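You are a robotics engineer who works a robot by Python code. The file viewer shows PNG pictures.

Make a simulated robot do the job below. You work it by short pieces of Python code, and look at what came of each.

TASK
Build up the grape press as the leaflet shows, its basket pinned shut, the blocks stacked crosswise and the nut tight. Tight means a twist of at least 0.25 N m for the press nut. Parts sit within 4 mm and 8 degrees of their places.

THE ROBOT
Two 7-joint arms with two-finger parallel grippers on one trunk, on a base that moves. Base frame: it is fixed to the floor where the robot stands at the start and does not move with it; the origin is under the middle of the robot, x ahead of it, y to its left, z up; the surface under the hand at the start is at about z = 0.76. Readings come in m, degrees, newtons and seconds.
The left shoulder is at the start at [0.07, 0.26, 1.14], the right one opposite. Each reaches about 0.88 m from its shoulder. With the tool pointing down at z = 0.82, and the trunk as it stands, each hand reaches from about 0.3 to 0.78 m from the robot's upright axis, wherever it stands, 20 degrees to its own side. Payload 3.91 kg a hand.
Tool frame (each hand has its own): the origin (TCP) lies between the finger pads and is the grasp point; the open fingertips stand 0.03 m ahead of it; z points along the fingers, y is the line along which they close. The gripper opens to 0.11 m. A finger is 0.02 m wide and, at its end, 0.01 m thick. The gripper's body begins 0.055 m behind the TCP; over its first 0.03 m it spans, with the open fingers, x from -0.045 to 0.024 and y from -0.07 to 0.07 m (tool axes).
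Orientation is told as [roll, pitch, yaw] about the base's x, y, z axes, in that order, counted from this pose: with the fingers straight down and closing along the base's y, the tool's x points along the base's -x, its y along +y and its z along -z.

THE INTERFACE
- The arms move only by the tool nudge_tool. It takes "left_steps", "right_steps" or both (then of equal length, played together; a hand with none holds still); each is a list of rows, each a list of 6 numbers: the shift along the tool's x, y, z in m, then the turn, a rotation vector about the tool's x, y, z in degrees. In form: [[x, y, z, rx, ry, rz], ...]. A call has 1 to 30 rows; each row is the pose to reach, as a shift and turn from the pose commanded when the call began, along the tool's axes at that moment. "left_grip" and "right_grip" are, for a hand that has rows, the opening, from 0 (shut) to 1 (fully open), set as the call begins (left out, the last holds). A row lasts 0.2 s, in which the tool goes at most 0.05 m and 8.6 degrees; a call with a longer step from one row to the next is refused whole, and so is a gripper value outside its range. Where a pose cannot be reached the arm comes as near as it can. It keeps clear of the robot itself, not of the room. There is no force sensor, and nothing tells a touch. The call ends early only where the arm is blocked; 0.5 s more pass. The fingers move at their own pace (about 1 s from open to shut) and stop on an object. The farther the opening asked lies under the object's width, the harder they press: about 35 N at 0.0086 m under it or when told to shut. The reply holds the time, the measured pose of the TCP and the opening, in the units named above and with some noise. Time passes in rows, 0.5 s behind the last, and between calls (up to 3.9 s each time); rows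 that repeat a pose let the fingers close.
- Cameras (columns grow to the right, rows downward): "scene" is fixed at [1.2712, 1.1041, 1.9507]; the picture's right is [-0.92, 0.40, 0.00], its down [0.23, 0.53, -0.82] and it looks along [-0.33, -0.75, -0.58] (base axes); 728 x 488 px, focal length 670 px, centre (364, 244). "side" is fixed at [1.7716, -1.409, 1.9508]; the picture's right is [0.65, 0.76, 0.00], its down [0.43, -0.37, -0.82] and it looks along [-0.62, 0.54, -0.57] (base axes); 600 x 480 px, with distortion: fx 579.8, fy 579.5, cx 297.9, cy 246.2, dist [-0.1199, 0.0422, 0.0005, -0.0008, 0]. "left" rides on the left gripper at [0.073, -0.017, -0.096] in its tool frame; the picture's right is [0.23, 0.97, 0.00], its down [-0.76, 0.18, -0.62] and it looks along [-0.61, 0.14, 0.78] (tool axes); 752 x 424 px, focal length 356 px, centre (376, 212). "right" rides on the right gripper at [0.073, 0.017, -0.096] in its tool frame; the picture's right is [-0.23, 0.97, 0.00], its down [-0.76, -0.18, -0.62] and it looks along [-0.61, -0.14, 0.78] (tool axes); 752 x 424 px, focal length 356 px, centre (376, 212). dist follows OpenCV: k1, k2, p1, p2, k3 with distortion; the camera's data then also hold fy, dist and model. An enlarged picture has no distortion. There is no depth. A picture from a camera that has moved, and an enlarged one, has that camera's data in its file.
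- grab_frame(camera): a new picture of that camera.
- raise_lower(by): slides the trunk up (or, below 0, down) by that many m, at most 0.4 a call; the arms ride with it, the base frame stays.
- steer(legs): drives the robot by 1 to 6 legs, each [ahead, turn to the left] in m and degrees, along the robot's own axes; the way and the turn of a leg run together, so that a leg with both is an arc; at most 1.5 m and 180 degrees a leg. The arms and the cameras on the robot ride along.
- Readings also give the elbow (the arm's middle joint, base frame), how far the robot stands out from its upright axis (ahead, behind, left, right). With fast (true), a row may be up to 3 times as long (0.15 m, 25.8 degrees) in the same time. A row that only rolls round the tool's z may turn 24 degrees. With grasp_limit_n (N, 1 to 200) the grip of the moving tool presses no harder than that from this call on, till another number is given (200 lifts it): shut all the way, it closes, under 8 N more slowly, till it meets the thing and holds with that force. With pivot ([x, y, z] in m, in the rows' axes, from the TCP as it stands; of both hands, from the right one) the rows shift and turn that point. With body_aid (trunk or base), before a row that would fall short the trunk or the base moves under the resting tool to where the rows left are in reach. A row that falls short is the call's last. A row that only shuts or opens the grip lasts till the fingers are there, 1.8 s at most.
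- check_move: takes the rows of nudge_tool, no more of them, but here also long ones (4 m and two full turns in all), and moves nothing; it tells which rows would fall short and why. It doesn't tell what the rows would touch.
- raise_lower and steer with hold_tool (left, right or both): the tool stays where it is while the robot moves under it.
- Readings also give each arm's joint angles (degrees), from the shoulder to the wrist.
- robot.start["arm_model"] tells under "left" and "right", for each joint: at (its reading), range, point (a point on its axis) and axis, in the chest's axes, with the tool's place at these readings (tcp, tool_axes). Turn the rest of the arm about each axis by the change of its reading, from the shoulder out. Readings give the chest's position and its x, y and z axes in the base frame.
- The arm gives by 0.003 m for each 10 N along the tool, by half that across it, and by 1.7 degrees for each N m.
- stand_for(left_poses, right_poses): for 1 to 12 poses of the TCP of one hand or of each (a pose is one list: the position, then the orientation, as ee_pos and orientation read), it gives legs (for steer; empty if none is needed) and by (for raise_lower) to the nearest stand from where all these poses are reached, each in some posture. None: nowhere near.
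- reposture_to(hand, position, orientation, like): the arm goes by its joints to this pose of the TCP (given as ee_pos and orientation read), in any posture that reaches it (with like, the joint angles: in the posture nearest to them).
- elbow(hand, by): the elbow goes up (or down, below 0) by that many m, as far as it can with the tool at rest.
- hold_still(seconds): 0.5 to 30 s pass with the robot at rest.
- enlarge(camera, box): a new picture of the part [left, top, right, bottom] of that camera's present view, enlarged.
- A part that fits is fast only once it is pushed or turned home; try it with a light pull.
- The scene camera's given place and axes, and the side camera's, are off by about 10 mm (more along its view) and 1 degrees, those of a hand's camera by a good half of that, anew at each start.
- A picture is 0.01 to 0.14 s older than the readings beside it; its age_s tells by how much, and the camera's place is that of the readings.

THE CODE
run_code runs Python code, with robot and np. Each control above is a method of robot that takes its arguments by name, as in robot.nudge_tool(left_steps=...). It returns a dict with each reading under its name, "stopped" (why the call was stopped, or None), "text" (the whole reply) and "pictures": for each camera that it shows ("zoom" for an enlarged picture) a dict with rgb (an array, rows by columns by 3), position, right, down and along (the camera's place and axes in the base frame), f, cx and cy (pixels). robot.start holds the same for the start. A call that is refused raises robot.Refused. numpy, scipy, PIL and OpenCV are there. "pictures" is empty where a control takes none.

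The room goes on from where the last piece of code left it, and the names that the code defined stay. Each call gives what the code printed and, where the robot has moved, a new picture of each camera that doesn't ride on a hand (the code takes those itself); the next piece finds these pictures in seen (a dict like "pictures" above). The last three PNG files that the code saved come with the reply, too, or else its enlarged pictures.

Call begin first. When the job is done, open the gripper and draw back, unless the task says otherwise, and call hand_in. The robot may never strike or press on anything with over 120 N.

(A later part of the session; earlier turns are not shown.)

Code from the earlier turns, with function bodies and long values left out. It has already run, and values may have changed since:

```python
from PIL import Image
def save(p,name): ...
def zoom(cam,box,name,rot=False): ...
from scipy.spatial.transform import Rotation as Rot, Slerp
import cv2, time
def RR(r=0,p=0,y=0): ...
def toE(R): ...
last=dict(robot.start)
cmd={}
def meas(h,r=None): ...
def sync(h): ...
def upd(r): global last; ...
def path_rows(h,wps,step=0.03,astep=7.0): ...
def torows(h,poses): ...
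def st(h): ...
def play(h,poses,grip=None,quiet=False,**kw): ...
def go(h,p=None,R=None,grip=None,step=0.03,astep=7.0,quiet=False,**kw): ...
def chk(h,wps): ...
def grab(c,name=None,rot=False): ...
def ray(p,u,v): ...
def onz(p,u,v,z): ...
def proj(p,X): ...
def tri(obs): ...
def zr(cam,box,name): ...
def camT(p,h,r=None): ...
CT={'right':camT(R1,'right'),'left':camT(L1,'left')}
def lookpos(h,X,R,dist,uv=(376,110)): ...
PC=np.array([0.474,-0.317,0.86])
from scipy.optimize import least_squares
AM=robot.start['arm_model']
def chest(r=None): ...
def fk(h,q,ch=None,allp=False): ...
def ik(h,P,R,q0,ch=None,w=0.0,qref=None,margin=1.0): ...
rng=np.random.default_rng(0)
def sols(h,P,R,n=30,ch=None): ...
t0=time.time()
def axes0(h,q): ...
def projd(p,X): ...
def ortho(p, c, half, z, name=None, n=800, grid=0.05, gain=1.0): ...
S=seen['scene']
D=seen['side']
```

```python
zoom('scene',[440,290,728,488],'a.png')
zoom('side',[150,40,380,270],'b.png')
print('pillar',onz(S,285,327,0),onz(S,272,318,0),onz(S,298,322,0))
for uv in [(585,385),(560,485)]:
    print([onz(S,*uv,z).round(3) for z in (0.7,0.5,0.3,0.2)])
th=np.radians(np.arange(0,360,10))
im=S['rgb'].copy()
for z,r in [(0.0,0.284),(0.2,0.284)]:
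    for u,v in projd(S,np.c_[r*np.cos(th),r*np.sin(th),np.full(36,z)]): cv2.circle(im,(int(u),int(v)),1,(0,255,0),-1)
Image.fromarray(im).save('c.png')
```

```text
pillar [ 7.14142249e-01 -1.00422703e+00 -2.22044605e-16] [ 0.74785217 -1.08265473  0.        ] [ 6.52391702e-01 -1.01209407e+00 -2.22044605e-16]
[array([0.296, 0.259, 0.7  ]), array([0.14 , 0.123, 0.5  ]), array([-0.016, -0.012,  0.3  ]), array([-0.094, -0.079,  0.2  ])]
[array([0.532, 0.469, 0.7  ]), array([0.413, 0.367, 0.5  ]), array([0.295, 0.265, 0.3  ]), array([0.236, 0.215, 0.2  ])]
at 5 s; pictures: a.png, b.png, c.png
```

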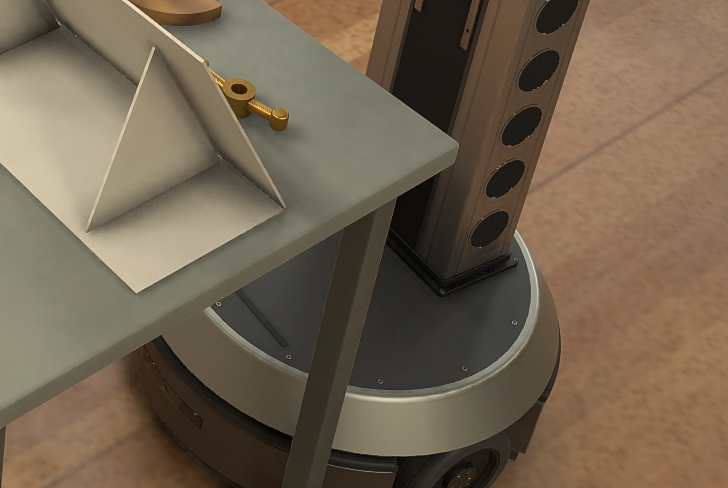

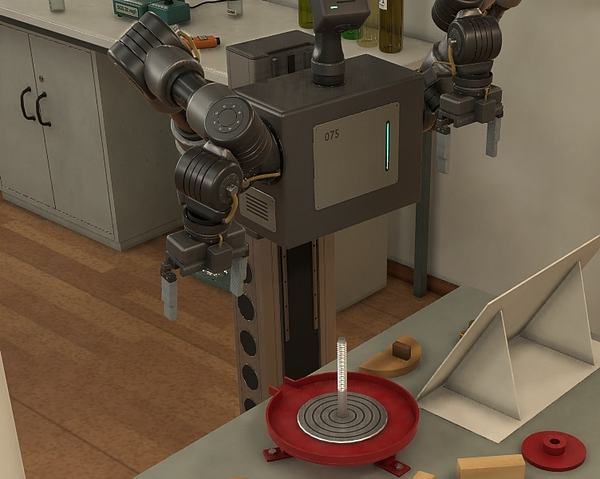

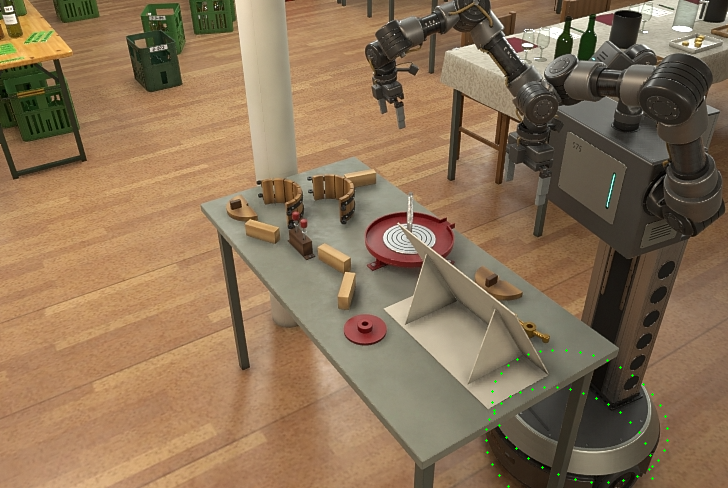

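```python
for uv in [(453,178),(535,234),(497,181),(540,170)]: print(onz(S,*uv,0).round(2))
for uv in [(178,158),(112,140),(325,185)]: print(onz(D,*uv,0).round(2))
def resync():
    sync('left');sync('right')
def trunk(by,**kw):
    r=upd(robot.raise_lower(by=by,**kw)); resync(); print('chest',r['chest position']); st('left');st('right'); return r
trunk(0.2)
r=robot.check_move(right_steps=[[0,0,0,0,0,0]]);print(r['text'])
for s in sols('right',np.array([0.42,-0.36,1.2]),RR(0,0,60),20): print(s)
```

```text
[-0.6  -1.84  0.  ]
[-0.69 -1.16  0.  ]
[-0.82 -1.71  0.  ]
[-1.13 -1.72  0.  ]
[-1.87  0.51 -0.  ]
[-2.53  0.27  0.  ]
[-0.81  1.07  0.  ]
chest [0.0011, 0.0002, 1.3365]
left pos [0.3794, 0.0501, 1.3793] ori [0.1, -0.2, 0.0] w 0.1099 q [151.8, 8.7, -109.7, 109.7, -56.3, 53.7, -163.1] t 8.3
right pos [0.422, -0.5498, 1.3188] ori [-0.1, 10.2, -0.1] w 0.1099 q [-23.2, 143.9, 4.5, 87.9, -75.7, 52.3, 103.9] t 8.3
every row is in reach
(8.0, [-32.0, 139.0, 29.0, 127.0, -54.0, 24.0, 100.0], [0.25, -0.5, 1.57])
(7.0, [139.0, -16.0, 133.0, 127.0, 43.0, 24.0, 107.0], [0.33, -0.18, 1.6])
(1.0, [130.0, -22.0, 118.0, 126.0, 59.0, 23.0, 108.0], [0.36, -0.14, 1.56])
(1.0, [130.0, -22.0, 118.0, 126.0, 59.0, 23.0, 108.0], [0.36, -0.14, 1.56])
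(1.0, [130.0, -22.0, 118.0, 126.0, 59.0, 23.0, 108.0], [0.36, -0.14, 1.56])
(1.0, [130.0, -22.0, 118.0, 126.0, 59.0, 23.0, 108.0], [0.36, -0.14, 1.56])
(1.0, [128.0, 54.0, -115.0, 126.0, -83.0, 21.0, 98.0], [0.27, -0.55, 1.48])
(1.0, [128.0, 54.0, -115.0, 126.0, -83.0, 21.0, 98.0], [0.27, -0.55, 1.48])
(1.0, [128.0, 54.0, -115.0, 126.0, -83.0, 21.0, 98.0], [0.27, -0.55, 1.48])
(1.0, [128.0, 54.0, -115.0, 126.0, -83.0, 21.0, 98.0], [0.27, -0.55, 1.48])
(1.0, [-28.0, 146.0, 17.0, 127.0, -42.0, 24.0, 101.0], [0.25, -0.46, 1.61])
at 8 s; pictures: scene, side
```

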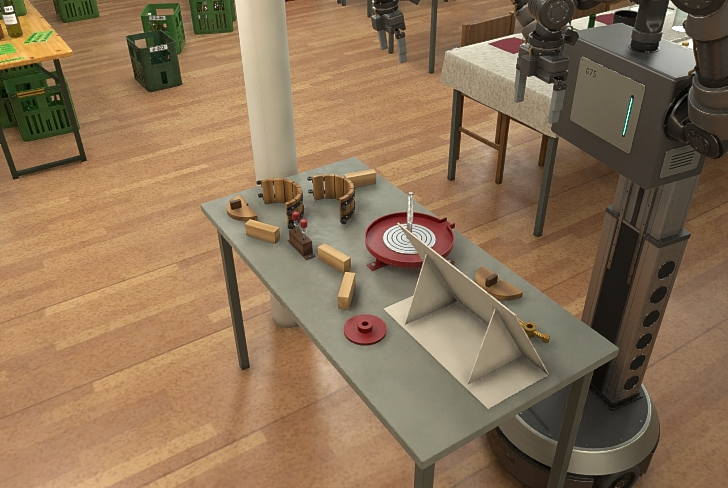

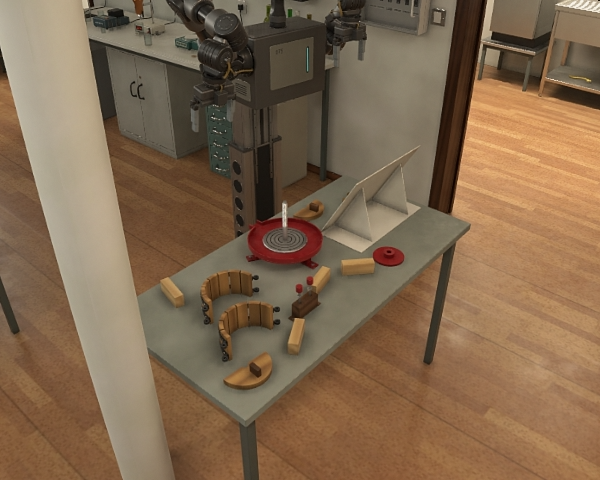

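```python
def drive(legs,**kw):
    r=upd(robot.steer(legs=legs,**kw)); resync(); print(r['robot x, y, heading'],'chest',r['chest position'],r['stands out']); return r
drive([[-0.05,0],[0,-68.5]])
drive([[0.459,0]])
drive([[0,77.5]])
print(last['text'])
```

```text
[-0.0529, 0.0008, -67.3] chest [-0.0483, -0.0001, 1.3371] [0.507, 0.284, 0.359, 0.62]
[0.1316, -0.4296, -67.3] chest [0.1308, -0.4328, 1.3371] [0.506, 0.284, 0.358, 0.62]
STOPPED stopped in leg 1: the robot was blocked (the scanner: something stands in an arm's way); the commanded pose is now the measured one
[0.1306, -0.4323, -5.0] chest [0.131, -0.4329, 1.3371] [0.506, 0.284, 0.358, 0.62]
t: 23.3
left_ee_pos: [0.5128, -0.4156, 1.3796]
left_orientation: [0.1, -0.3, -5.2]
left_gripper_width: 0.1099
left_joint angles: [151.8, 8.7, -109.6, 109.8, -56.4, 53.7, -163.0]
left_elbow: [0.4131, -0.1705, 1.6641]
right_ee_pos: [0.501, -1.0178, 1.3209]
right_orientation: [-0.2, 10.1, -5.0]
right_gripper_width: 0.1099
right_joint angles: [-23.2, 144.0, 4.5, 87.8, -75.8, 52.4, 103.8]
right_elbow: [0.308, -0.93, 1.6087]
trunk travel left (down, up): [-0.847, 0.093]
robot x, y, heading: [0.1306, -0.4323, -5.0]
stands out: [0.506, 0.284, 0.358, 0.62]
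chest position: [0.131, -0.4329, 1.3371]
chest axes: [[0.9962, -0.0867, -0.0001], [0.0867, 0.9962, 0.0001], [0.0, -0.0001, 1.0]]
stopped in leg 1: the robot was blocked (the scanner: something stands in an arm's way); the commanded pose is now the measured one
at 23 s; pictures: scene, side
```

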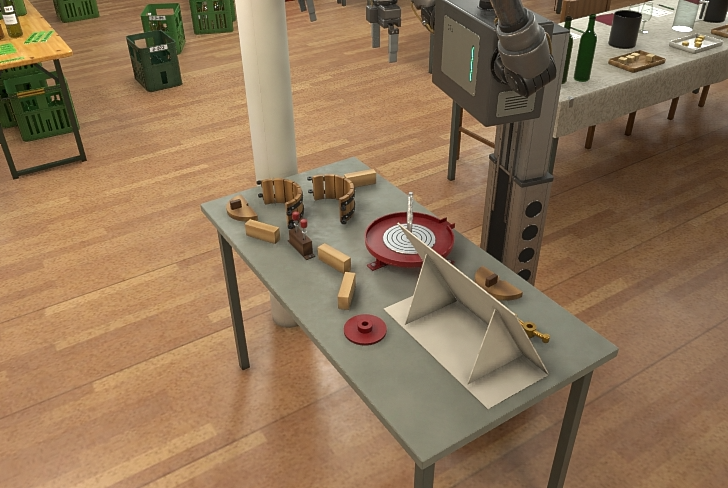

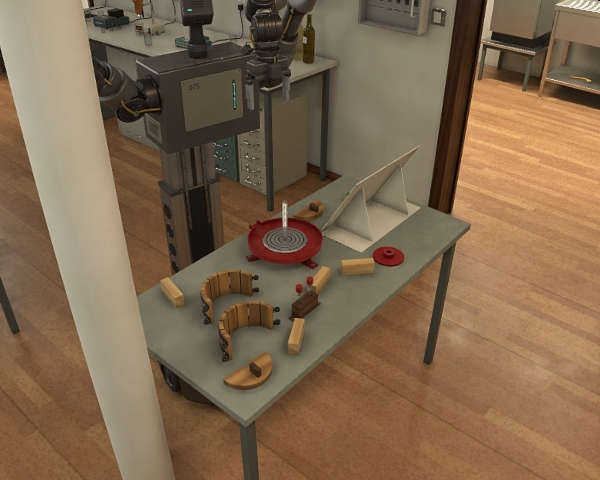

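```python
def hray(p,u,v):
    o,d=ray(p,u,v); d=d[:2]/np.linalg.norm(d[:2]); return o[:2],np.array([-d[1],d[0]])
E=[hray(S,243,70),hray(S,290,70),hray(D,30,190),hray(D,108,190)]
def f(x): return [abs(n@(x[:2]-o))-x[2] for o,n in E]
s=least_squares(f,[0.68,-1.09,0.08]);print(s.x,s.fun)
PILLAR=s.x
print(np.array(fk('right',last['right_joint angles'],allp=True)).round(3))
chk('right',[([0.47,-0.95,1.32],RR(0,10,-5)),([0.52,-0.80,1.28],RR(0,0,20))])
```

```text
[ 0.6737657  -1.09002719  0.07827633] [ 0.00241094  0.00210755 -0.0021765  -0.002342  ]
[[ 0.184 -0.626  1.337]
 [ 0.178 -0.698  1.337]
 [ 0.208 -0.767  1.422]
 [ 0.308 -0.93   1.608]
 [ 0.535 -0.959  1.557]
 [ 0.536 -1.019  1.508]
 [ 0.526 -1.019  1.454]
 [ 0.502 -1.017  1.321]]
every row is in reach
at 23 s; pictures: scene, side
```

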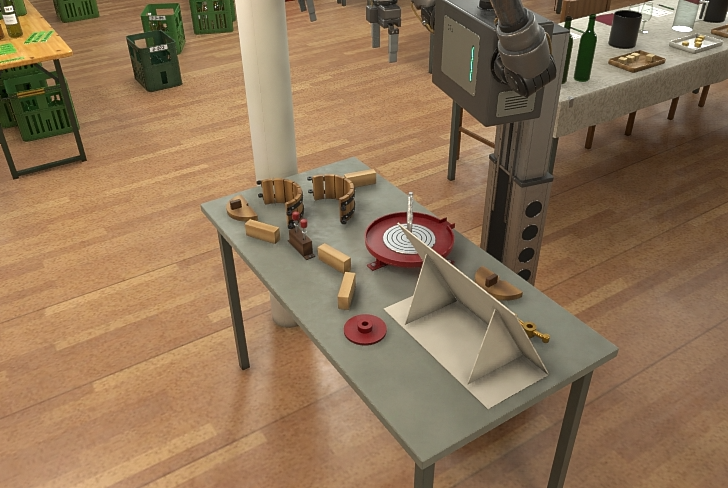

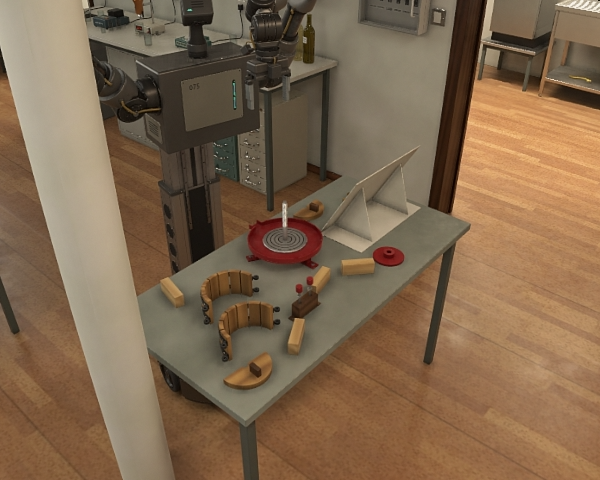

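```python
go('right',[0.47,-0.95,1.32],RR(0,10,-5),step=0.02)
go('right',[0.52,-0.80,1.28],RR(0,0,20))
drive([[0,14]])
st('left');st('right');print(last['right_elbow'],last['left_elbow'])
```

```text
right pos [0.4696, -0.9487, 1.32] ori [-0.2, 10.1, -5.1] w 0.1099 q [-14.9, 140.3, 13.0, 106.4, -76.3, 48.7, 121.0] t 25.3
right pos [0.5217, -0.7994, 1.2801] ori [0.0, 0.4, 19.9] w 0.1099 q [-27.0, 140.8, 40.1, 123.0, -63.6, 36.1, 136.4] t 27.2
[0.1318, -0.4335, 8.9] chest [0.1313, -0.4343, 1.3365] [0.472, 0.284, 0.358, 0.565]
left pos [0.4968, -0.326, 1.3797] ori [0.0, -0.2, 8.9] w 0.1099 q [151.8, 8.8, -109.6, 109.9, -56.4, 53.7, -162.9] t 29.1
right pos [0.5978, -0.6936, 1.2805] ori [0.1, 0.2, 33.8] w 0.1099 q [-26.9, 140.8, 40.1, 123.0, -63.6, 36.3, 136.4] t 29.1
[0.4321, -0.8775, 1.6004] [0.3407, -0.1058, 1.665]
at 29 s; pictures: scene, side
```

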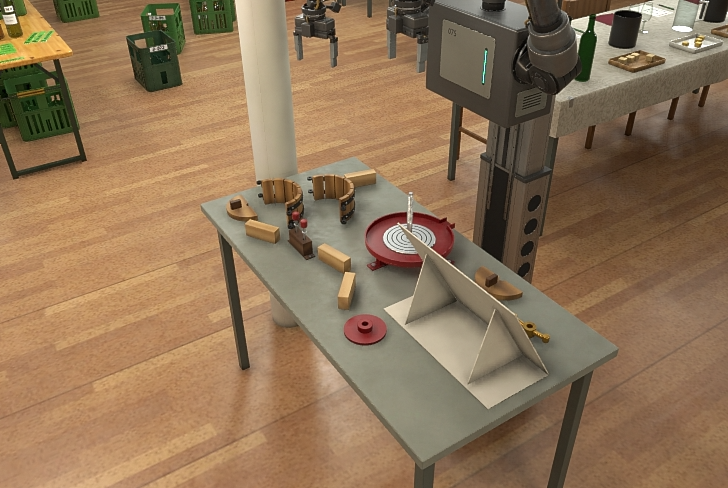

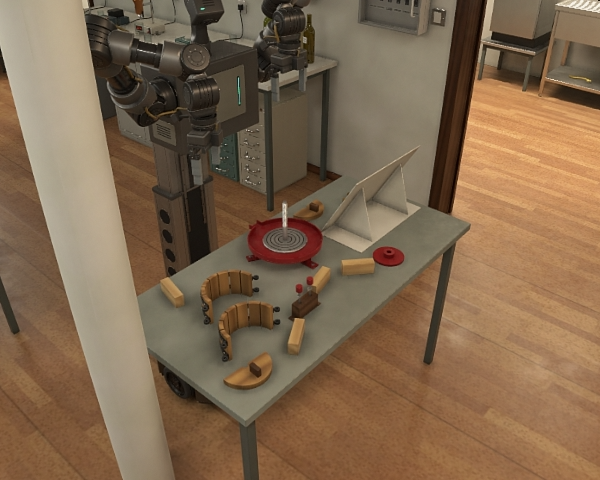

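```python
_K={}
for h in AM:
    m=AM[h]; a=np.array(m['axis'],float); a/=np.linalg.norm(a,axis=1)[:,None]
    Ks=np.array([[[0,-x[2],x[1]],[x[2],0,-x[0]],[-x[1],x[0],0]] for x in a])
    _K[h]=(a,Ks,Ks@Ks,np.array(m['point']),np.array(m['at']),np.array(m['tcp']),np.array(m['tool_axes']).T,np.array(m['range']))
def fkb(h,Q,ch):
    a,K,K2,pt,at,tcp,TA,rg=_K[h]; n=len(Q)
    R=np.tile(ch[1],(n,1,1)); t=np.tile(ch[0],(n,1)); A=[];Pp=[]
    d=np.radians(Q-at)
    for i in range(7):
        A.append(R@a[i]); Pp.append(R@pt[i]+t)
        Ri=np.eye(3)+np.sin(d[:,i])[:,None,None]*K[i]+(1-np.cos(d[:,i]))[:,None,None]*K2[i]
        t=t+np.einsum('nij,nj->ni',R,pt[i]-Ri@pt[i]); R=R@Ri
    return R@tcp+t,R@TA,np.stack(A,1),np.stack(Pp,1)
def ikb(h,P,R,Q,ch,it=60,null=True):
    rg=_K[h][7]; Q=Q.copy(); mid=rg.mean(1)
    for k in range(it):
        p,r,A,Pp=fkb(h,Q,ch)
        e=np.c_[P-p,0.2*Rot.from_matrix(R@r.transpose(0,2,1)).as_rotvec()]
        J=np.concatenate([np.cross(A,p[:,None]-Pp),0.2*A],2).transpose(0,2,1)
        Ji=J.transpose(0,2,1)@np.linalg.inv(J@J.transpose(0,2,1)+1e-5*np.eye(6))
        dq=np.degrees(np.einsum('nij,nj->ni',Ji,e))
        if null and k<it-8:
            g=(np.exp(-(Q-rg[:,0])/12)-np.exp(-(rg[:,1]-Q)/12)); g=g/np.maximum(np.abs(g).max(1,keepdims=True),1e-6)*6
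            dq+=np.einsum('nij,nj->ni',np.eye(7)-Ji@J,g)
        dq*=np.minimum(1,25/np.maximum(np.abs(dq).max(1,keepdims=True),1e-9))
        Q=np.clip(Q+dq,rg[:,0],rg[:,1])
    p,r,A,Pp=fkb(h,Q,ch)
    err=np.linalg.norm(np.c_[P-p,0.2*Rot.from_matrix(R@r.transpose(0,2,1)).as_rotvec()],axis=1)
    return Q,err,Pp
def sols(h,P,R,ch=None,n=150,top=4):
    ch=ch or chest(); rg=_K[h][7]
    Q,err,Pp=ikb(h,np.array(P,float),R,rng.uniform(rg[:,0],rg[:,1],(n,7)),ch,80)
    mg=np.minimum(Q-rg[:,0],rg[:,1]-Q).min(1); out=[]
    for i in np.argsort(-mg):
        if err[i]<1e-3 and all(np.abs(Q[i]-np.array(o[1])).max()>40 for o in out):
            out.append((int(mg[i]),Q[i].round(0).astype(int).tolist(),Pp[i,3].round(2).tolist()))
    return out[:top]
c0,C0=chest()
for cz in [1.2,1.33,1.42]:
    for z in [0.88,1.05]:
        for h in ['right','left']:
            print(cz,z,h,sols(h,[0.474,-0.317,z],RR(0,0,9+(90 if h=='right' else -90)),(np.array([c0[0],c0[1],cz]),C0),top=3))
```

```text
1.2 0.88 right [(8, [100, -15, -113, 106, -63, 3, 120], [0.57, -0.5, 1.25])]
1.2 0.88 left [(18, [103, 1, -119, 125, -59, -5, 119], [0.53, -0.13, 1.27])]
1.2 1.05 right [(12, [127, -10, -105, 111, -55, 26, 125], [0.52, -0.54, 1.41])]
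1.2 1.05 left [(13, [129, 7, -110, 130, -54, 20, 123], [0.46, -0.1, 1.43])]
1.33 0.88 right [(8, [78, -14, -117, 92, -66, -12, 106], [0.57, -0.51, 1.24]), (1, [11, -12, -47, 97, 0, -113, -42], [0.31, -0.57, 0.98])]
1.33 0.88 left [(21, [81, 3, -122, 110, -62, -19, 105], [0.53, -0.12, 1.26])]
1.33 1.05 right [(8, [107, -14, -111, 109, -61, 8, 122], [0.57, -0.51, 1.42])]
1.33 1.05 left [(15, [109, 2, -117, 128, -58, 0, 121], [0.52, -0.12, 1.44])]
1.42 0.88 right [(13, [10, -10, -52, 83, 14, -98, -52], [0.31, -0.58, 1.06]), (10, [9, -12, -39, 82, -28, -98, -22], [0.3, -0.57, 1.06]), (10, [62, -12, -113, 75, -67, -22, 88], [0.54, -0.52, 1.24])]
1.42 0.88 left [(22, [66, 5, -118, 95, -62, -27, 89], [0.49, -0.11, 1.25]), (14, [1, 0, -36, 100, 4, -101, -58], [0.2, -0.18, 1.04])]
1.42 1.05 right [(8, [92, -15, -115, 102, -65, -3, 116], [0.58, -0.5, 1.42])]
1.42 1.05 left [(23, [94, 1, -121, 121, -61, -11, 115], [0.54, -0.12, 1.43])]
at 29 s; pictures: none, as the robot has not moved
```

```python
print('leaflet top',tri([(S,399,223),(D,356,187)]),tri([(S,508,311),(D,418,146)]))
def Rz(a): return Rot.from_euler('z',a,degrees=True).as_matrix()
def RY(yaw,pitch=0,roll=0): return Rz(yaw)@RR(roll,pitch,0)
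def boxfor(p,pts,pad=10,minw=126):
    uv=projd(p,pts); lo=uv.min(0)-pad; hi=uv.max(0)+pad; c=(lo+hi)/2
    H,W=p['rgb'].shape[:2]
    w=max(hi[0]-lo[0],(hi[1]-lo[1])*W/H,minw); w=min(w,W); hh=w*H/W
    l=np.clip(c[0]-w/2,0,W-w); t=np.clip(c[1]-hh/2,0,H-hh)
    return [int(l),int(t),int(l+w),int(t+hh)]
def circ(c,r,z,n=36):
    th=np.linspace(0,2*np.pi,n,endpoint=False); return np.c_[c[0]+r*np.cos(th),c[1]+r*np.sin(th),np.full(n,z)]
def shot(h,pts,name=None,pad=10,minw=126):
    f=grab(h); z=robot.enlarge(camera=h,box=boxfor(f,pts,pad,minw))['pictures']['zoom']
    z['hand']=h; f['hand']=h
    if name: save(z,name)
    return f,z
def sheet(ims,name,cols=2,scale=1.0):
    ims=[i['rgb'] if isinstance(i,dict) else i for i in ims]
    H=max(i.shape[0] for i in ims);W=max(i.shape[1] for i in ims); rows=-(-len(ims)//cols)
    o=np.zeros((rows*H,cols*W,3),'u1')
    for k,i in enumerate(ims): o[k//cols*H:k//cols*H+i.shape[0],k%cols*W:k%cols*W+i.shape[1]]=i
    if scale!=1: o=cv2.resize(o,None,fx=scale,fy=scale,interpolation=cv2.INTER_AREA)
    Image.fromarray(o).save(name)
CT['left']=(np.array([0.073,-0.017,-0.096]),CT['left'][1]);CT['right']=(np.array([0.073,0.017,-0.096]),CT['right'][1])
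PP=np.r_[circ((0.474,-0.317),0.08,0.815),[[0.474,-0.317,0.97]]]
calL=[]
vs=[(20,5,0.36),(70,0,0.34),(120,10,0.36),(170,0,0.35),(220,10,0.35),(270,-5,0.37)]
wps=[]
for yaw,pit,dist in vs:
    R=RY(yaw,pit); p=lookpos('left',PC,R,dist,(376,130)); wps.append((p,R)); print(p.round(3))
chk('left',wps)
```

```text
leaflet top (array([ 0.61670297, -0.15950711,  1.0191267 ]), [0.0019, 0.0019]) (array([0.55500905, 0.24031382, 1.02434198]), [0.0054, 0.0054])
[ 0.425 -0.353  1.095]
[ 0.465 -0.388  1.071]
[ 0.508 -0.341  1.099]
[ 0.55  -0.314  1.08 ]
[ 0.49  -0.282  1.089]
[ 0.456 -0.214  1.09 ]
left hand would fall short: row 9, 10, 11, 12 (row 9: joint 3, 7 at its end (1 is at the shoulder); short by 0.015 m and 154.0 degrees; another posture of the arm reaches the last pose; with body_aid the robot looks for a place from which the rows are in reach)
at 29 s; pictures: scene, side
```

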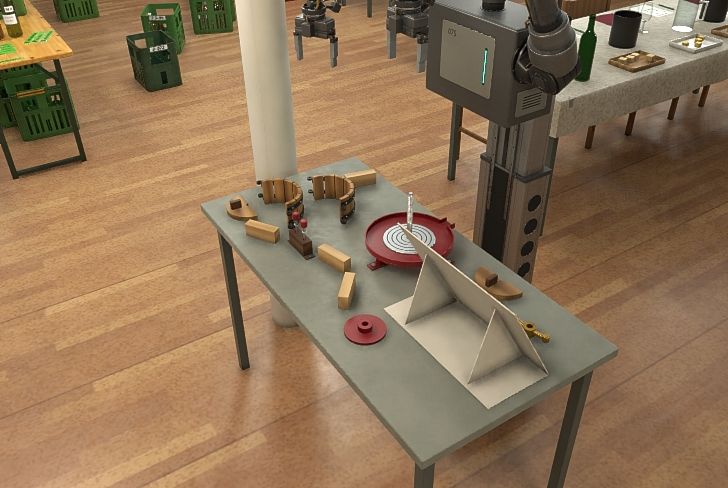

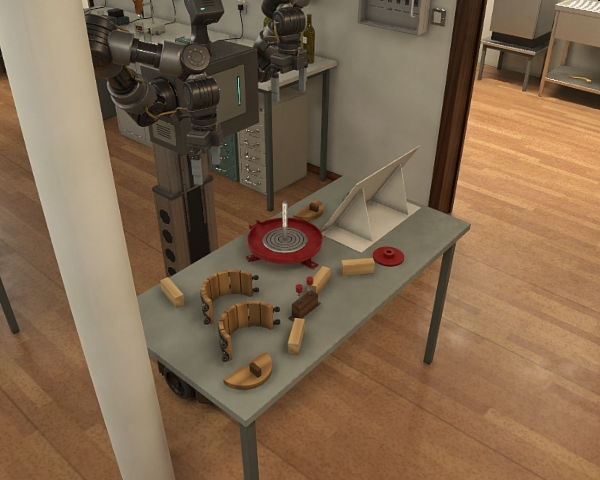

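```python
def torows(h,poses):
    p0,Ra=cmd[h]; out=[]; prev=np.zeros(3)
    for p,R in poses:
        rv=np.degrees(Rot.from_matrix(Ra.T@R).as_rotvec()); n=np.linalg.norm(rv)
        if n>90:
            alt=rv/n*(n-360)
            if np.linalg.norm(alt-prev)<np.linalg.norm(rv-prev): rv=alt
        prev=rv; out.append(list(map(float,np.r_[Ra.T@(p-p0),rv])))
    return out
def ok(h,wps):
    poses=path_rows(h,wps,0.1,20)
    if len(poses)>30: poses=path_rows(h,wps,0.3,40)
    t=robot.check_move(**{h+'_steps':torows(h,poses)})['text']
    if 'every row is in reach' in t: return True
    print('CHECK:',t); return False
def mv(h,p=None,R=None,**kw):
    if p is None: p=cmd[h][0]
    if R is None: R=cmd[h][1]
    if not ok(h,[(p,R)]): raise RuntimeError('unreachable')
    if not go(h,p,R,**kw): raise RuntimeError('move failed')
def hold(t=0.5): upd(robot.hold_still(seconds=t))
for p,R in wps:
    mv('left',p,R); hold()
    calL.append(shot('left',PP)+(meas('left'),cmd['left']))
sheet([c[1] for c in calL],'a.png'); sheet([c[0] for c in calL],'b.png')
```

```text
left pos [0.4244, -0.3521, 1.0945] ori [-0.2, 5.1, 19.9] w 0.1099 q [118.3, -3.8, -116.0, 132.8, -47.1, 6.8, -127.4] t 31.6
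left pos [0.4646, -0.3863, 1.0697] ori [0.0, 0.3, 70.1] w 0.1099 q [114.9, -9.9, -117.0, 122.7, -50.8, 5.3, -80.4] t 34.3
left pos [0.5079, -0.3393, 1.1005] ori [0.2, 10.0, 120.1] w 0.1099 q [115.5, 5.4, -117.2, 126.7, -49.1, -0.7, -41.1] t 36.8
left pos [0.5495, -0.3129, 1.0801] ori [0.0, -0.2, 170.0] w 0.1099 q [112.4, 3.5, -119.4, 113.7, -56.1, 10.3, -1.7] t 39.3
left pos [0.4903, -0.2825, 1.0876] ori [0.2, 9.9, -139.8] w 0.1099 q [116.0, 1.4, -117.7, 132.3, -62.4, -1.2, 66.4] t 41.7
left pos [0.457, -0.2148, 1.0879] ori [-0.3, -5.1, -90.0] w 0.1099 q [114.4, 23.7, -121.0, 140.0, -54.9, -1.1, 100.9] t 44.6
at 45 s; pictures: scene, side, a.png, b.png
```

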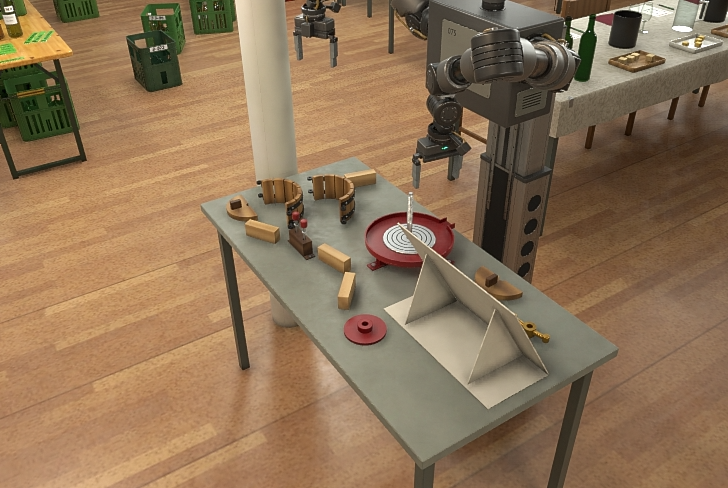

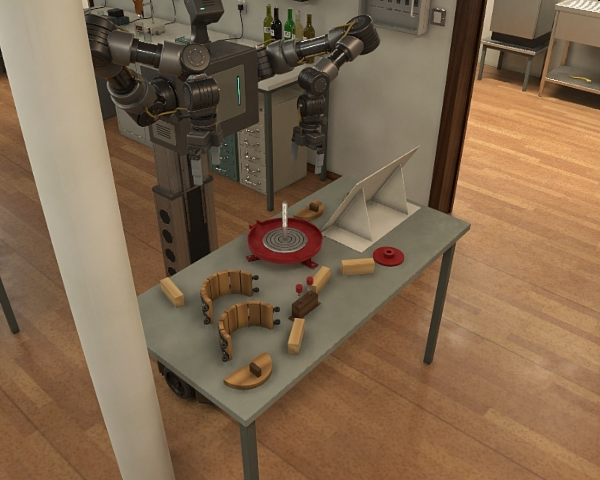

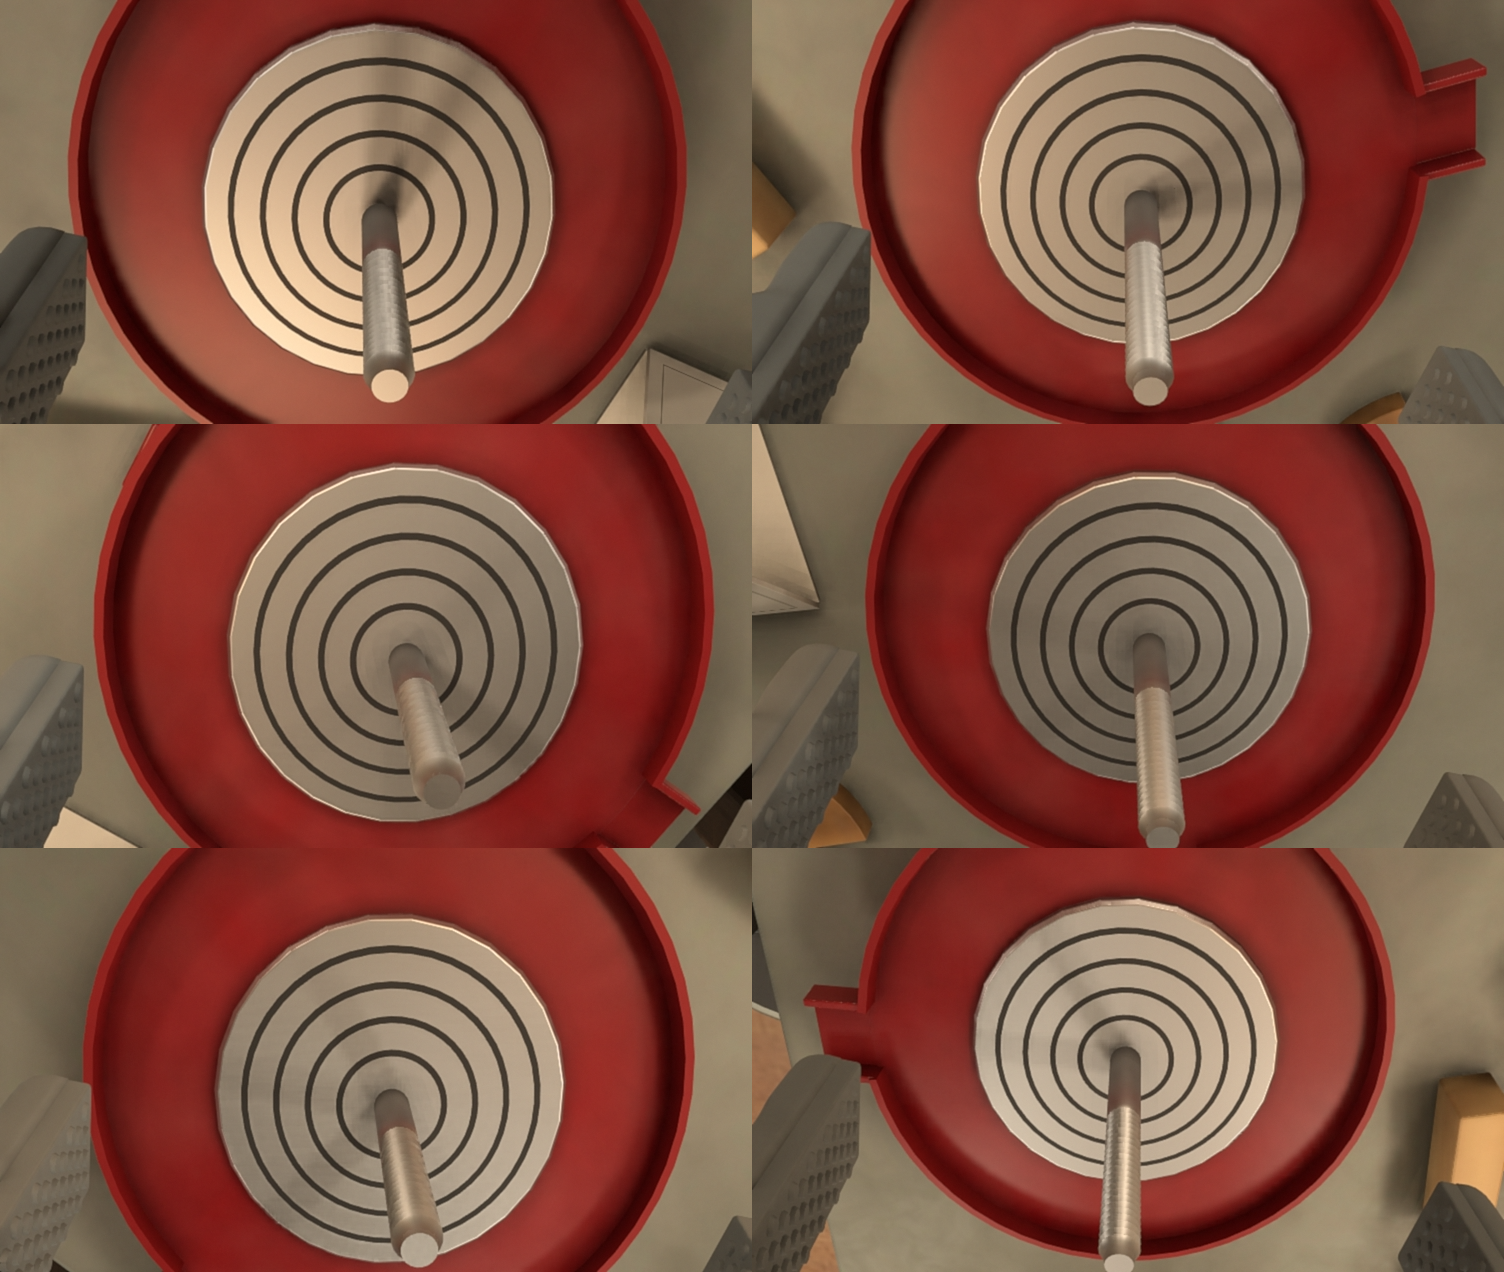

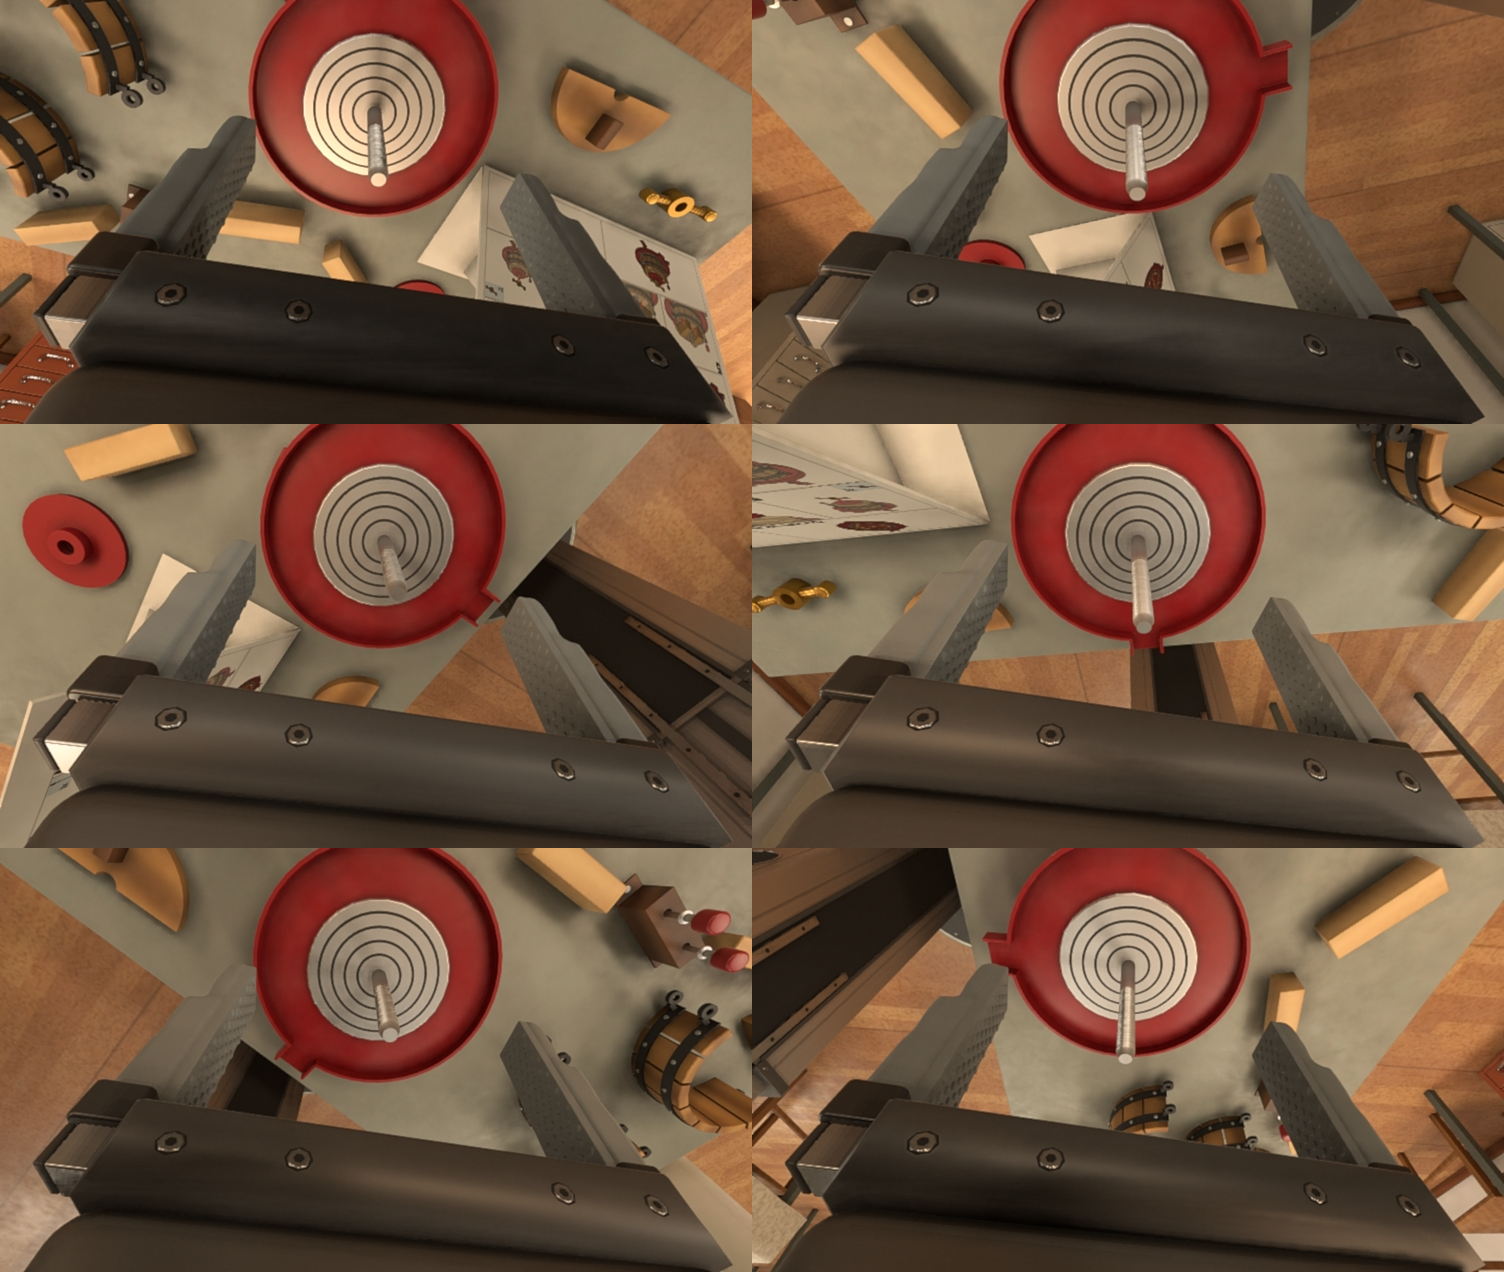

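```python
for f,z,m,c in calL:
    t=c[1].T@(f['position']-c[0]); t2=m[1].T@(f['position']-m[0])
    C=np.c_[f['right'],f['down'],f['along']]
    print(t.round(4),t2.round(4),np.degrees(Rot.from_matrix(c[1].T@C@CT['left'][1].T).as_rotvec()).round(2),np.degrees(Rot.from_matrix(m[1].T@C@CT['left'][1].T).as_rotvec()).round(2))
vs=[(250,-20,0.36,(376,200)),(200,5,0.45,(150,80)),(150,0,0.42,(600,100)),(100,15,0.29,(376,150)),(60,-15,0.33,(400,70))]
for yaw,pit,dist,uv in vs:
    R=RY(yaw,pit); p=lookpos('left',PC,R,dist,uv); print(p.round(3))
    if p[2]<1.03: p[2]=1.03
    if not ok('left',[(p,R)]): continue
    mv('left',p,R); hold()
    calL.append(shot('left',PP)+(meas('left'),cmd['left']))
sheet([c[1] for c in calL[6:]],'a.png')
```

```text
[ 0.0737 -0.0162 -0.095 ] [ 0.0735 -0.0177 -0.095 ] [-0.04  0.02 -0.08] [-0.23 -0.08 -0.18]
[ 0.0705 -0.0173 -0.0961] [ 0.0725 -0.0177 -0.0967] [-0.19  0.28 -0.  ] [-0.19 -0.02 -0.  ]
[ 0.0711 -0.0172 -0.0966] [ 0.0715 -0.0166 -0.096 ] [-0.26 -0.05 -0.2 ] [-0.16 -0.15 -0.2 ]
[ 0.0731 -0.0182 -0.0965] [ 0.0732 -0.0174 -0.0966] [-0.11 -0.07 -0.05] [-0.01  0.03 -0.15]
[ 0.0724 -0.0174 -0.0942] [ 0.0724 -0.0175 -0.096 ] [-0.2  -0.1  -0.14] [-0.12 -0.1  -0.04]
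[ 0.0741 -0.017  -0.0936] [ 0.0744 -0.0189 -0.0955] [ 0.16 -0.12 -0.07] [-0.05 -0.02 -0.17]
[ 0.511 -0.124  0.995]
left pos [0.5121, -0.1232, 1.0288] ori [0.0, -20.5, -110.1] w 0.1099 q [102.8, 44.4, -123.7, 116.8, -50.8, 13.1, 41.2] t 46.6
[ 0.616 -0.494  1.138]
left pos [0.6162, -0.4941, 1.1378] ori [0.0, 4.8, -160.1] w 0.1099 q [114.6, -22.8, -111.2, 76.1, -66.7, 24.7, 21.2] t 50.8
[ 0.589 -0.127  1.101]
left pos [0.5887, -0.1271, 1.1005] ori [0.0, 0.2, 150.0] w 0.1099 q [115.8, 28.1, -126.2, 111.2, -60.4, 13.0, -49.8] t 54.5
[ 0.491 -0.334  1.029]
left pos [0.4928, -0.3331, 1.0316] ori [-0.1, 15.2, 99.9] w 0.1099 q [101.5, 11.3, -117.7, 127.0, -48.6, -11.2, -69.6] t 57.2
[ 0.459 -0.391  1.068]
left pos [0.459, -0.3916, 1.0698] ori [0.2, -15.0, 59.9] w 0.1099 q [113.7, -20.7, -112.3, 120.2, -67.6, 7.1, -82.6] t 59.7
at 60 s; pictures: scene, side, a.png
```

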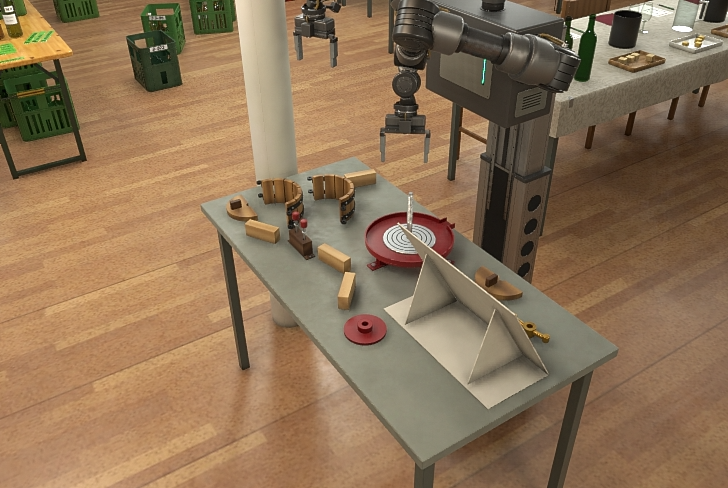

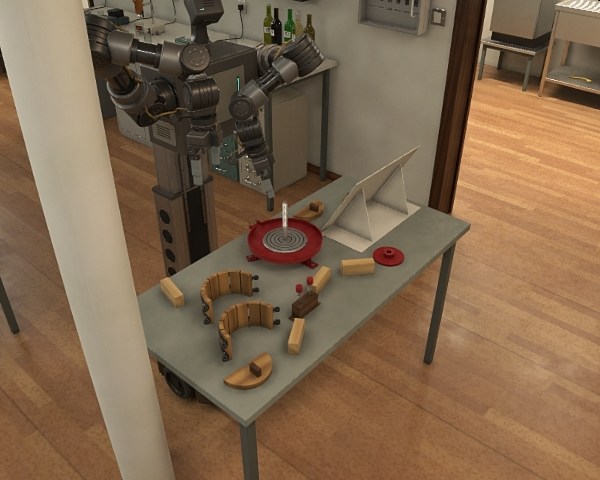

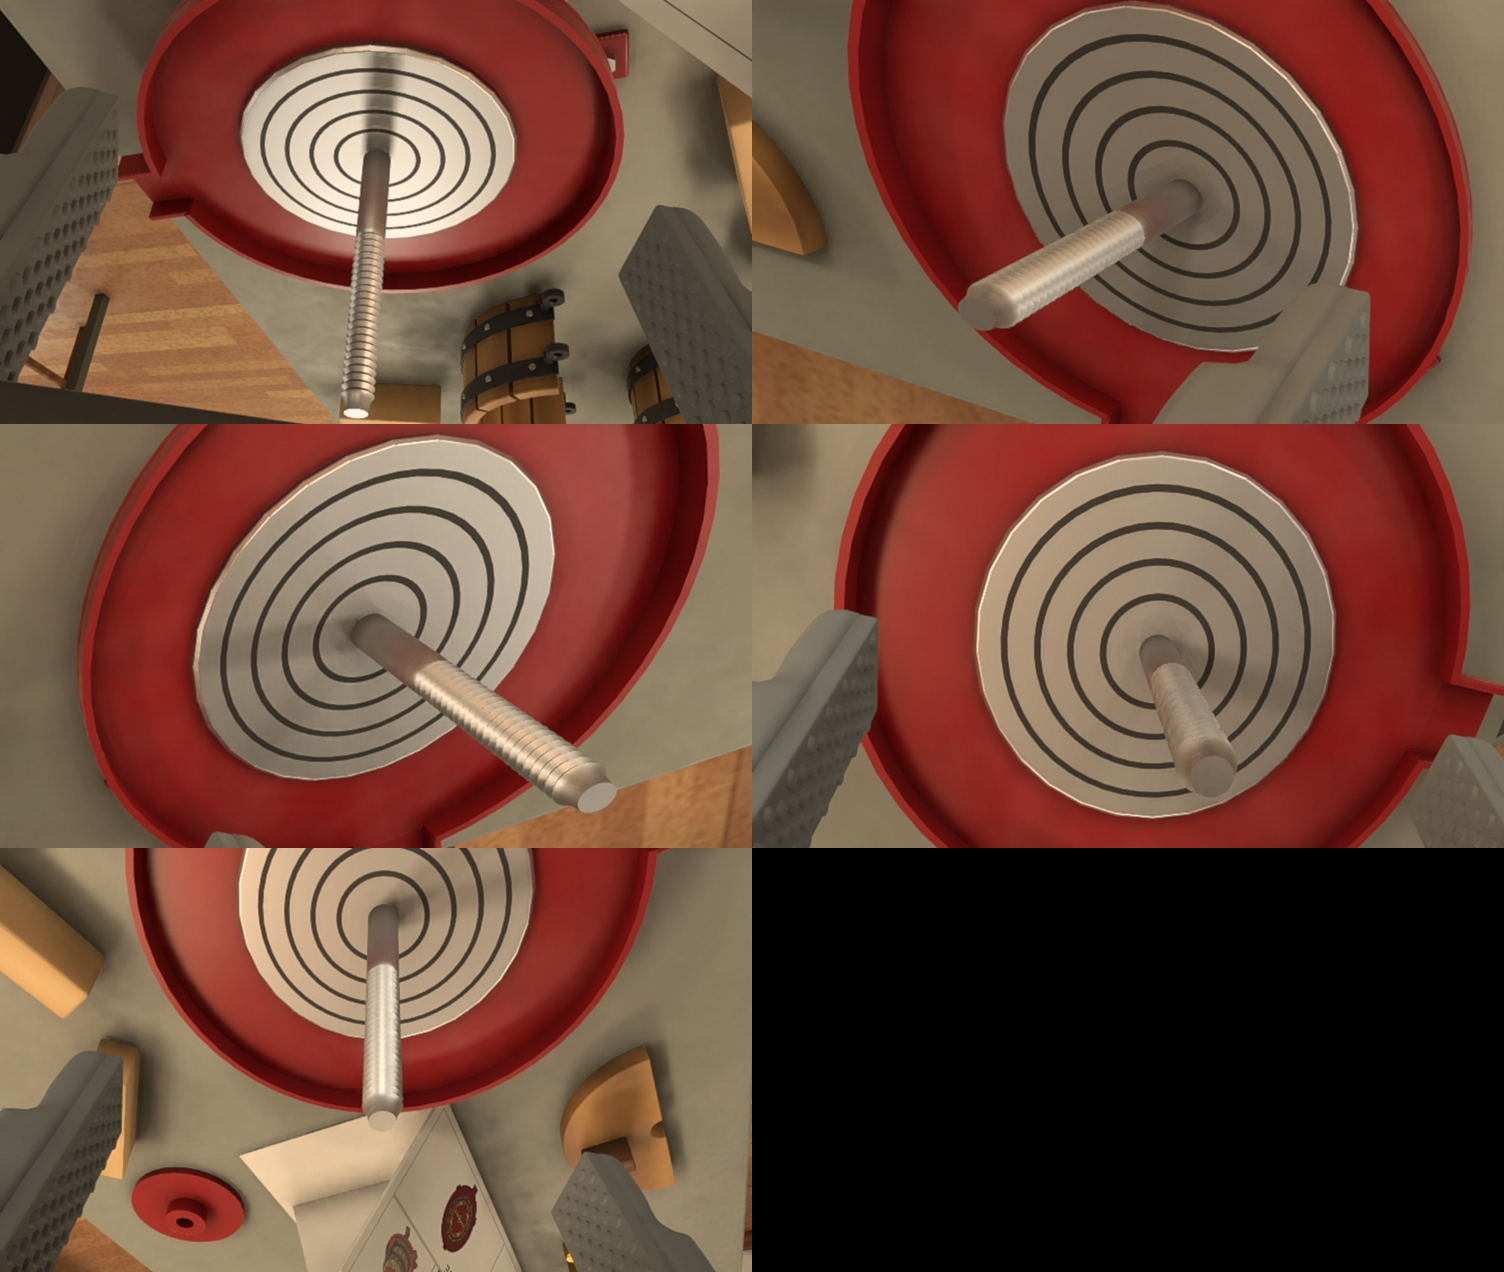

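```python
from scipy.ndimage import map_coordinates, gaussian_filter, gaussian_filter1d
from scipy.signal import find_peaks
CAL={'left':np.zeros(6),'right':np.zeros(6)}
def corr(p,x=None):
    if x is None: x=CAL[p['hand']]
    C=np.c_[p['right'],p['down'],p['along']]
    U,_,Vt=np.linalg.svd(C); C=U@Vt
    q=dict(p); q['position']=np.array(p['position'])+C@x[:3]
    C2=C@Rot.from_rotvec(np.radians(x[3:6])).as_matrix()
    q['right'],q['down'],q['along']=C2.T; q['raw']=p
    return q
def rays(p,uv):
    uv=np.atleast_2d(uv)
    d=np.array(p['along'])+((uv[:,:1]-p['cx'])/p['f'])*np.array(p['right'])+((uv[:,1:]-p['cy'])/p['f'])*np.array(p['down'])
    return np.array(p['position']),d
def onzs(p,uv,z):
    o,d=rays(p,uv); return o+d*((z-o[2])/d[:,2])[:,None]
def ringpts(z,c,zz,radii,tol):
    g=gaussian_filter(z['rgb'][...,1].astype(float),0.7); out=[]
    for k,r0 in enumerate(radii):
        for th in np.radians(np.arange(0,360,4)):
            rs=np.linspace(r0-tol,r0+tol,81)
            uv=projd(z,np.c_[c[0]+rs*np.cos(th),c[1]+rs*np.sin(th),np.full(81,zz)])
            if uv.min()<2 or uv[:,0].max()>750 or uv[:,1].max()>422: continue
            v=map_coordinates(g,[uv[:,1]-.5,uv[:,0]-.5],order=1)
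            i=np.argmin(v); bg=min(v[:i+1].max(),v[i:].max())
            if i<8 or i>72 or v[i]>0.62*bg: continue
            w=np.clip((v[i]+bg)/2-v,0,None)
            a=i
            while a>0 and w[a]>0:a-=1
            b=i
            while b<80 and w[b]>0:b+=1
            if (b-a)*2*tol/80>0.004: continue
            ww=np.clip((v[i]+bg)/2-v[a:b+1],0,None)
            out.append(np.r_[(uv[a:b+1]*ww[:,None]).sum(0)/ww.sum(),k])
    return np.array(out)
topsL=[(389,385),(1150-752,391),(444,791-424),(1162-752,838-424),(419,1250-848),(1119-752,1264-848),(355,412),(978-752,313),(596,797-424),(1212-752,775-424),(382,1120-848)]
ctrL=[(379,217),(1140-752,203),(406,660-424),(1149-752,647-424),(391,1105-848),(1125-752,1058-848),(377,158),(1184-752,193),(369,629-424),(1157-752,650-424),(384,916-848)]
def fit0(x,hand_views,tops,ctrs):
    r=[]
    for v,t,c in zip(hand_views,tops,ctrs):
        p=corr(v[1],x[:6]); s=356/p['f']
        r+=list((proj(p,[x[6],x[7],x[8]])[0]-c)*s)+list((proj(p,[x[6],x[7],x[9]])[0]-t)*s)
    return np.r_[r,x[:3]*30,x[3:6]*0.3]
s=least_squares(fit0,np.r_[np.zeros(6),0.474,-0.317,0.815,0.968],args=(calL,topsL,ctrL));print(s.x.round(4),np.abs(s.fun).max(),s.fun.std())
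x0=s.x
ortho(corr(calL[0][1],x0[:6]),x0[6:8],0.1,x0[8],'a.png',grid=0.02)
```

```text
[-5.800e-03 -4.000e-04 -8.400e-03 -1.570e-02  1.560e-01  5.148e-01
  4.702e-01 -3.240e-01  8.165e-01  9.712e-01] 1.9140208714254972 0.6705470669092422
at 60 s; pictures: a.png
```

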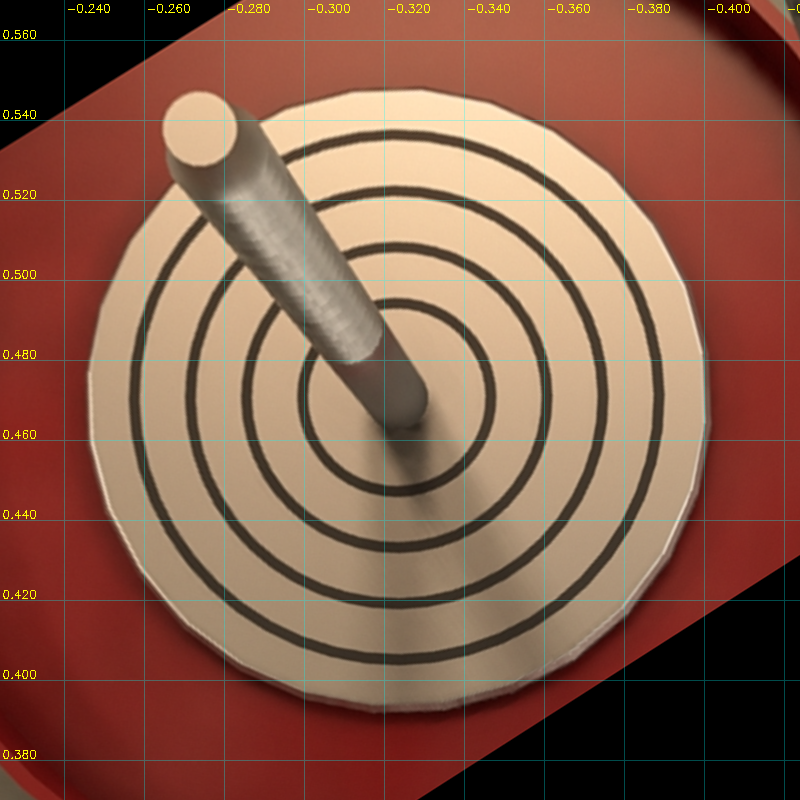

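```python
A=[];B=[]
g0=None
for i in range(8):
    hold(); p=grab('left'); A.append(np.r_[p['position'],np.degrees(p['along']),np.degrees(p['right'])]); B.append(np.r_[last['left_ee_pos'],last['left_orientation']])
    g=cv2.cvtColor(p['rgb'][:110],cv2.COLOR_RGB2GRAY).astype('f4')
    if g0 is None: g0=g
    print(np.round(cv2.phaseCorrelate(g0,g)[0],2),last['left_joint angles'])
print(np.std(A,0).round(4),np.std(B,0).round(4)); print(np.mean(B,0).round(4),cmd['left'][0])
radii=[0.0235,0.0375,0.0515,0.0655]
RP=[ringpts(corr(v[1],x0[:6]),x0[6:8],x0[8],radii,0.005) for v in calL]; print([len(r) for r in RP])
```

```text
[-0.  0.] [113.7, -20.7, -112.3, 120.3, -67.6, 7.1, -82.4]
[ 0.27 -0.14] [113.7, -20.7, -112.3, 120.2, -67.6, 7.1, -82.4]
[ 0.32 -0.14] [113.7, -20.7, -112.3, 120.2, -67.6, 7.1, -82.4]
[ 0.36 -0.16] [113.7, -20.7, -112.3, 120.2, -67.6, 7.1, -82.4]
[ 0.35 -0.12] [113.7, -20.7, -112.3, 120.2, -67.6, 7.1, -82.4]
[ 0.36 -0.12] [113.7, -20.7, -112.3, 120.2, -67.6, 7.1, -82.4]
[ 0.33 -0.12] [113.7, -20.7, -112.3, 120.3, -67.6, 7.1, -82.4]
[ 0.34 -0.14] [113.7, -20.7, -112.3, 120.3, -67.6, 7.1, -82.4]
[0.0001 0.0001 0.0001 0.0029 0.     0.0025 0.0019 0.0019 0.004 ] [0.0001 0.0001 0.0001 0.     0.     0.    ]
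[  0.4594  -0.3894   1.0681   0.1    -14.9     60.1   ] [ 0.45900453 -0.39055242  1.06811448]
[330, 331, 329, 329, 329, 330, 322, 325, 333, 327, 254]
at 64 s; pictures: scene, side
```

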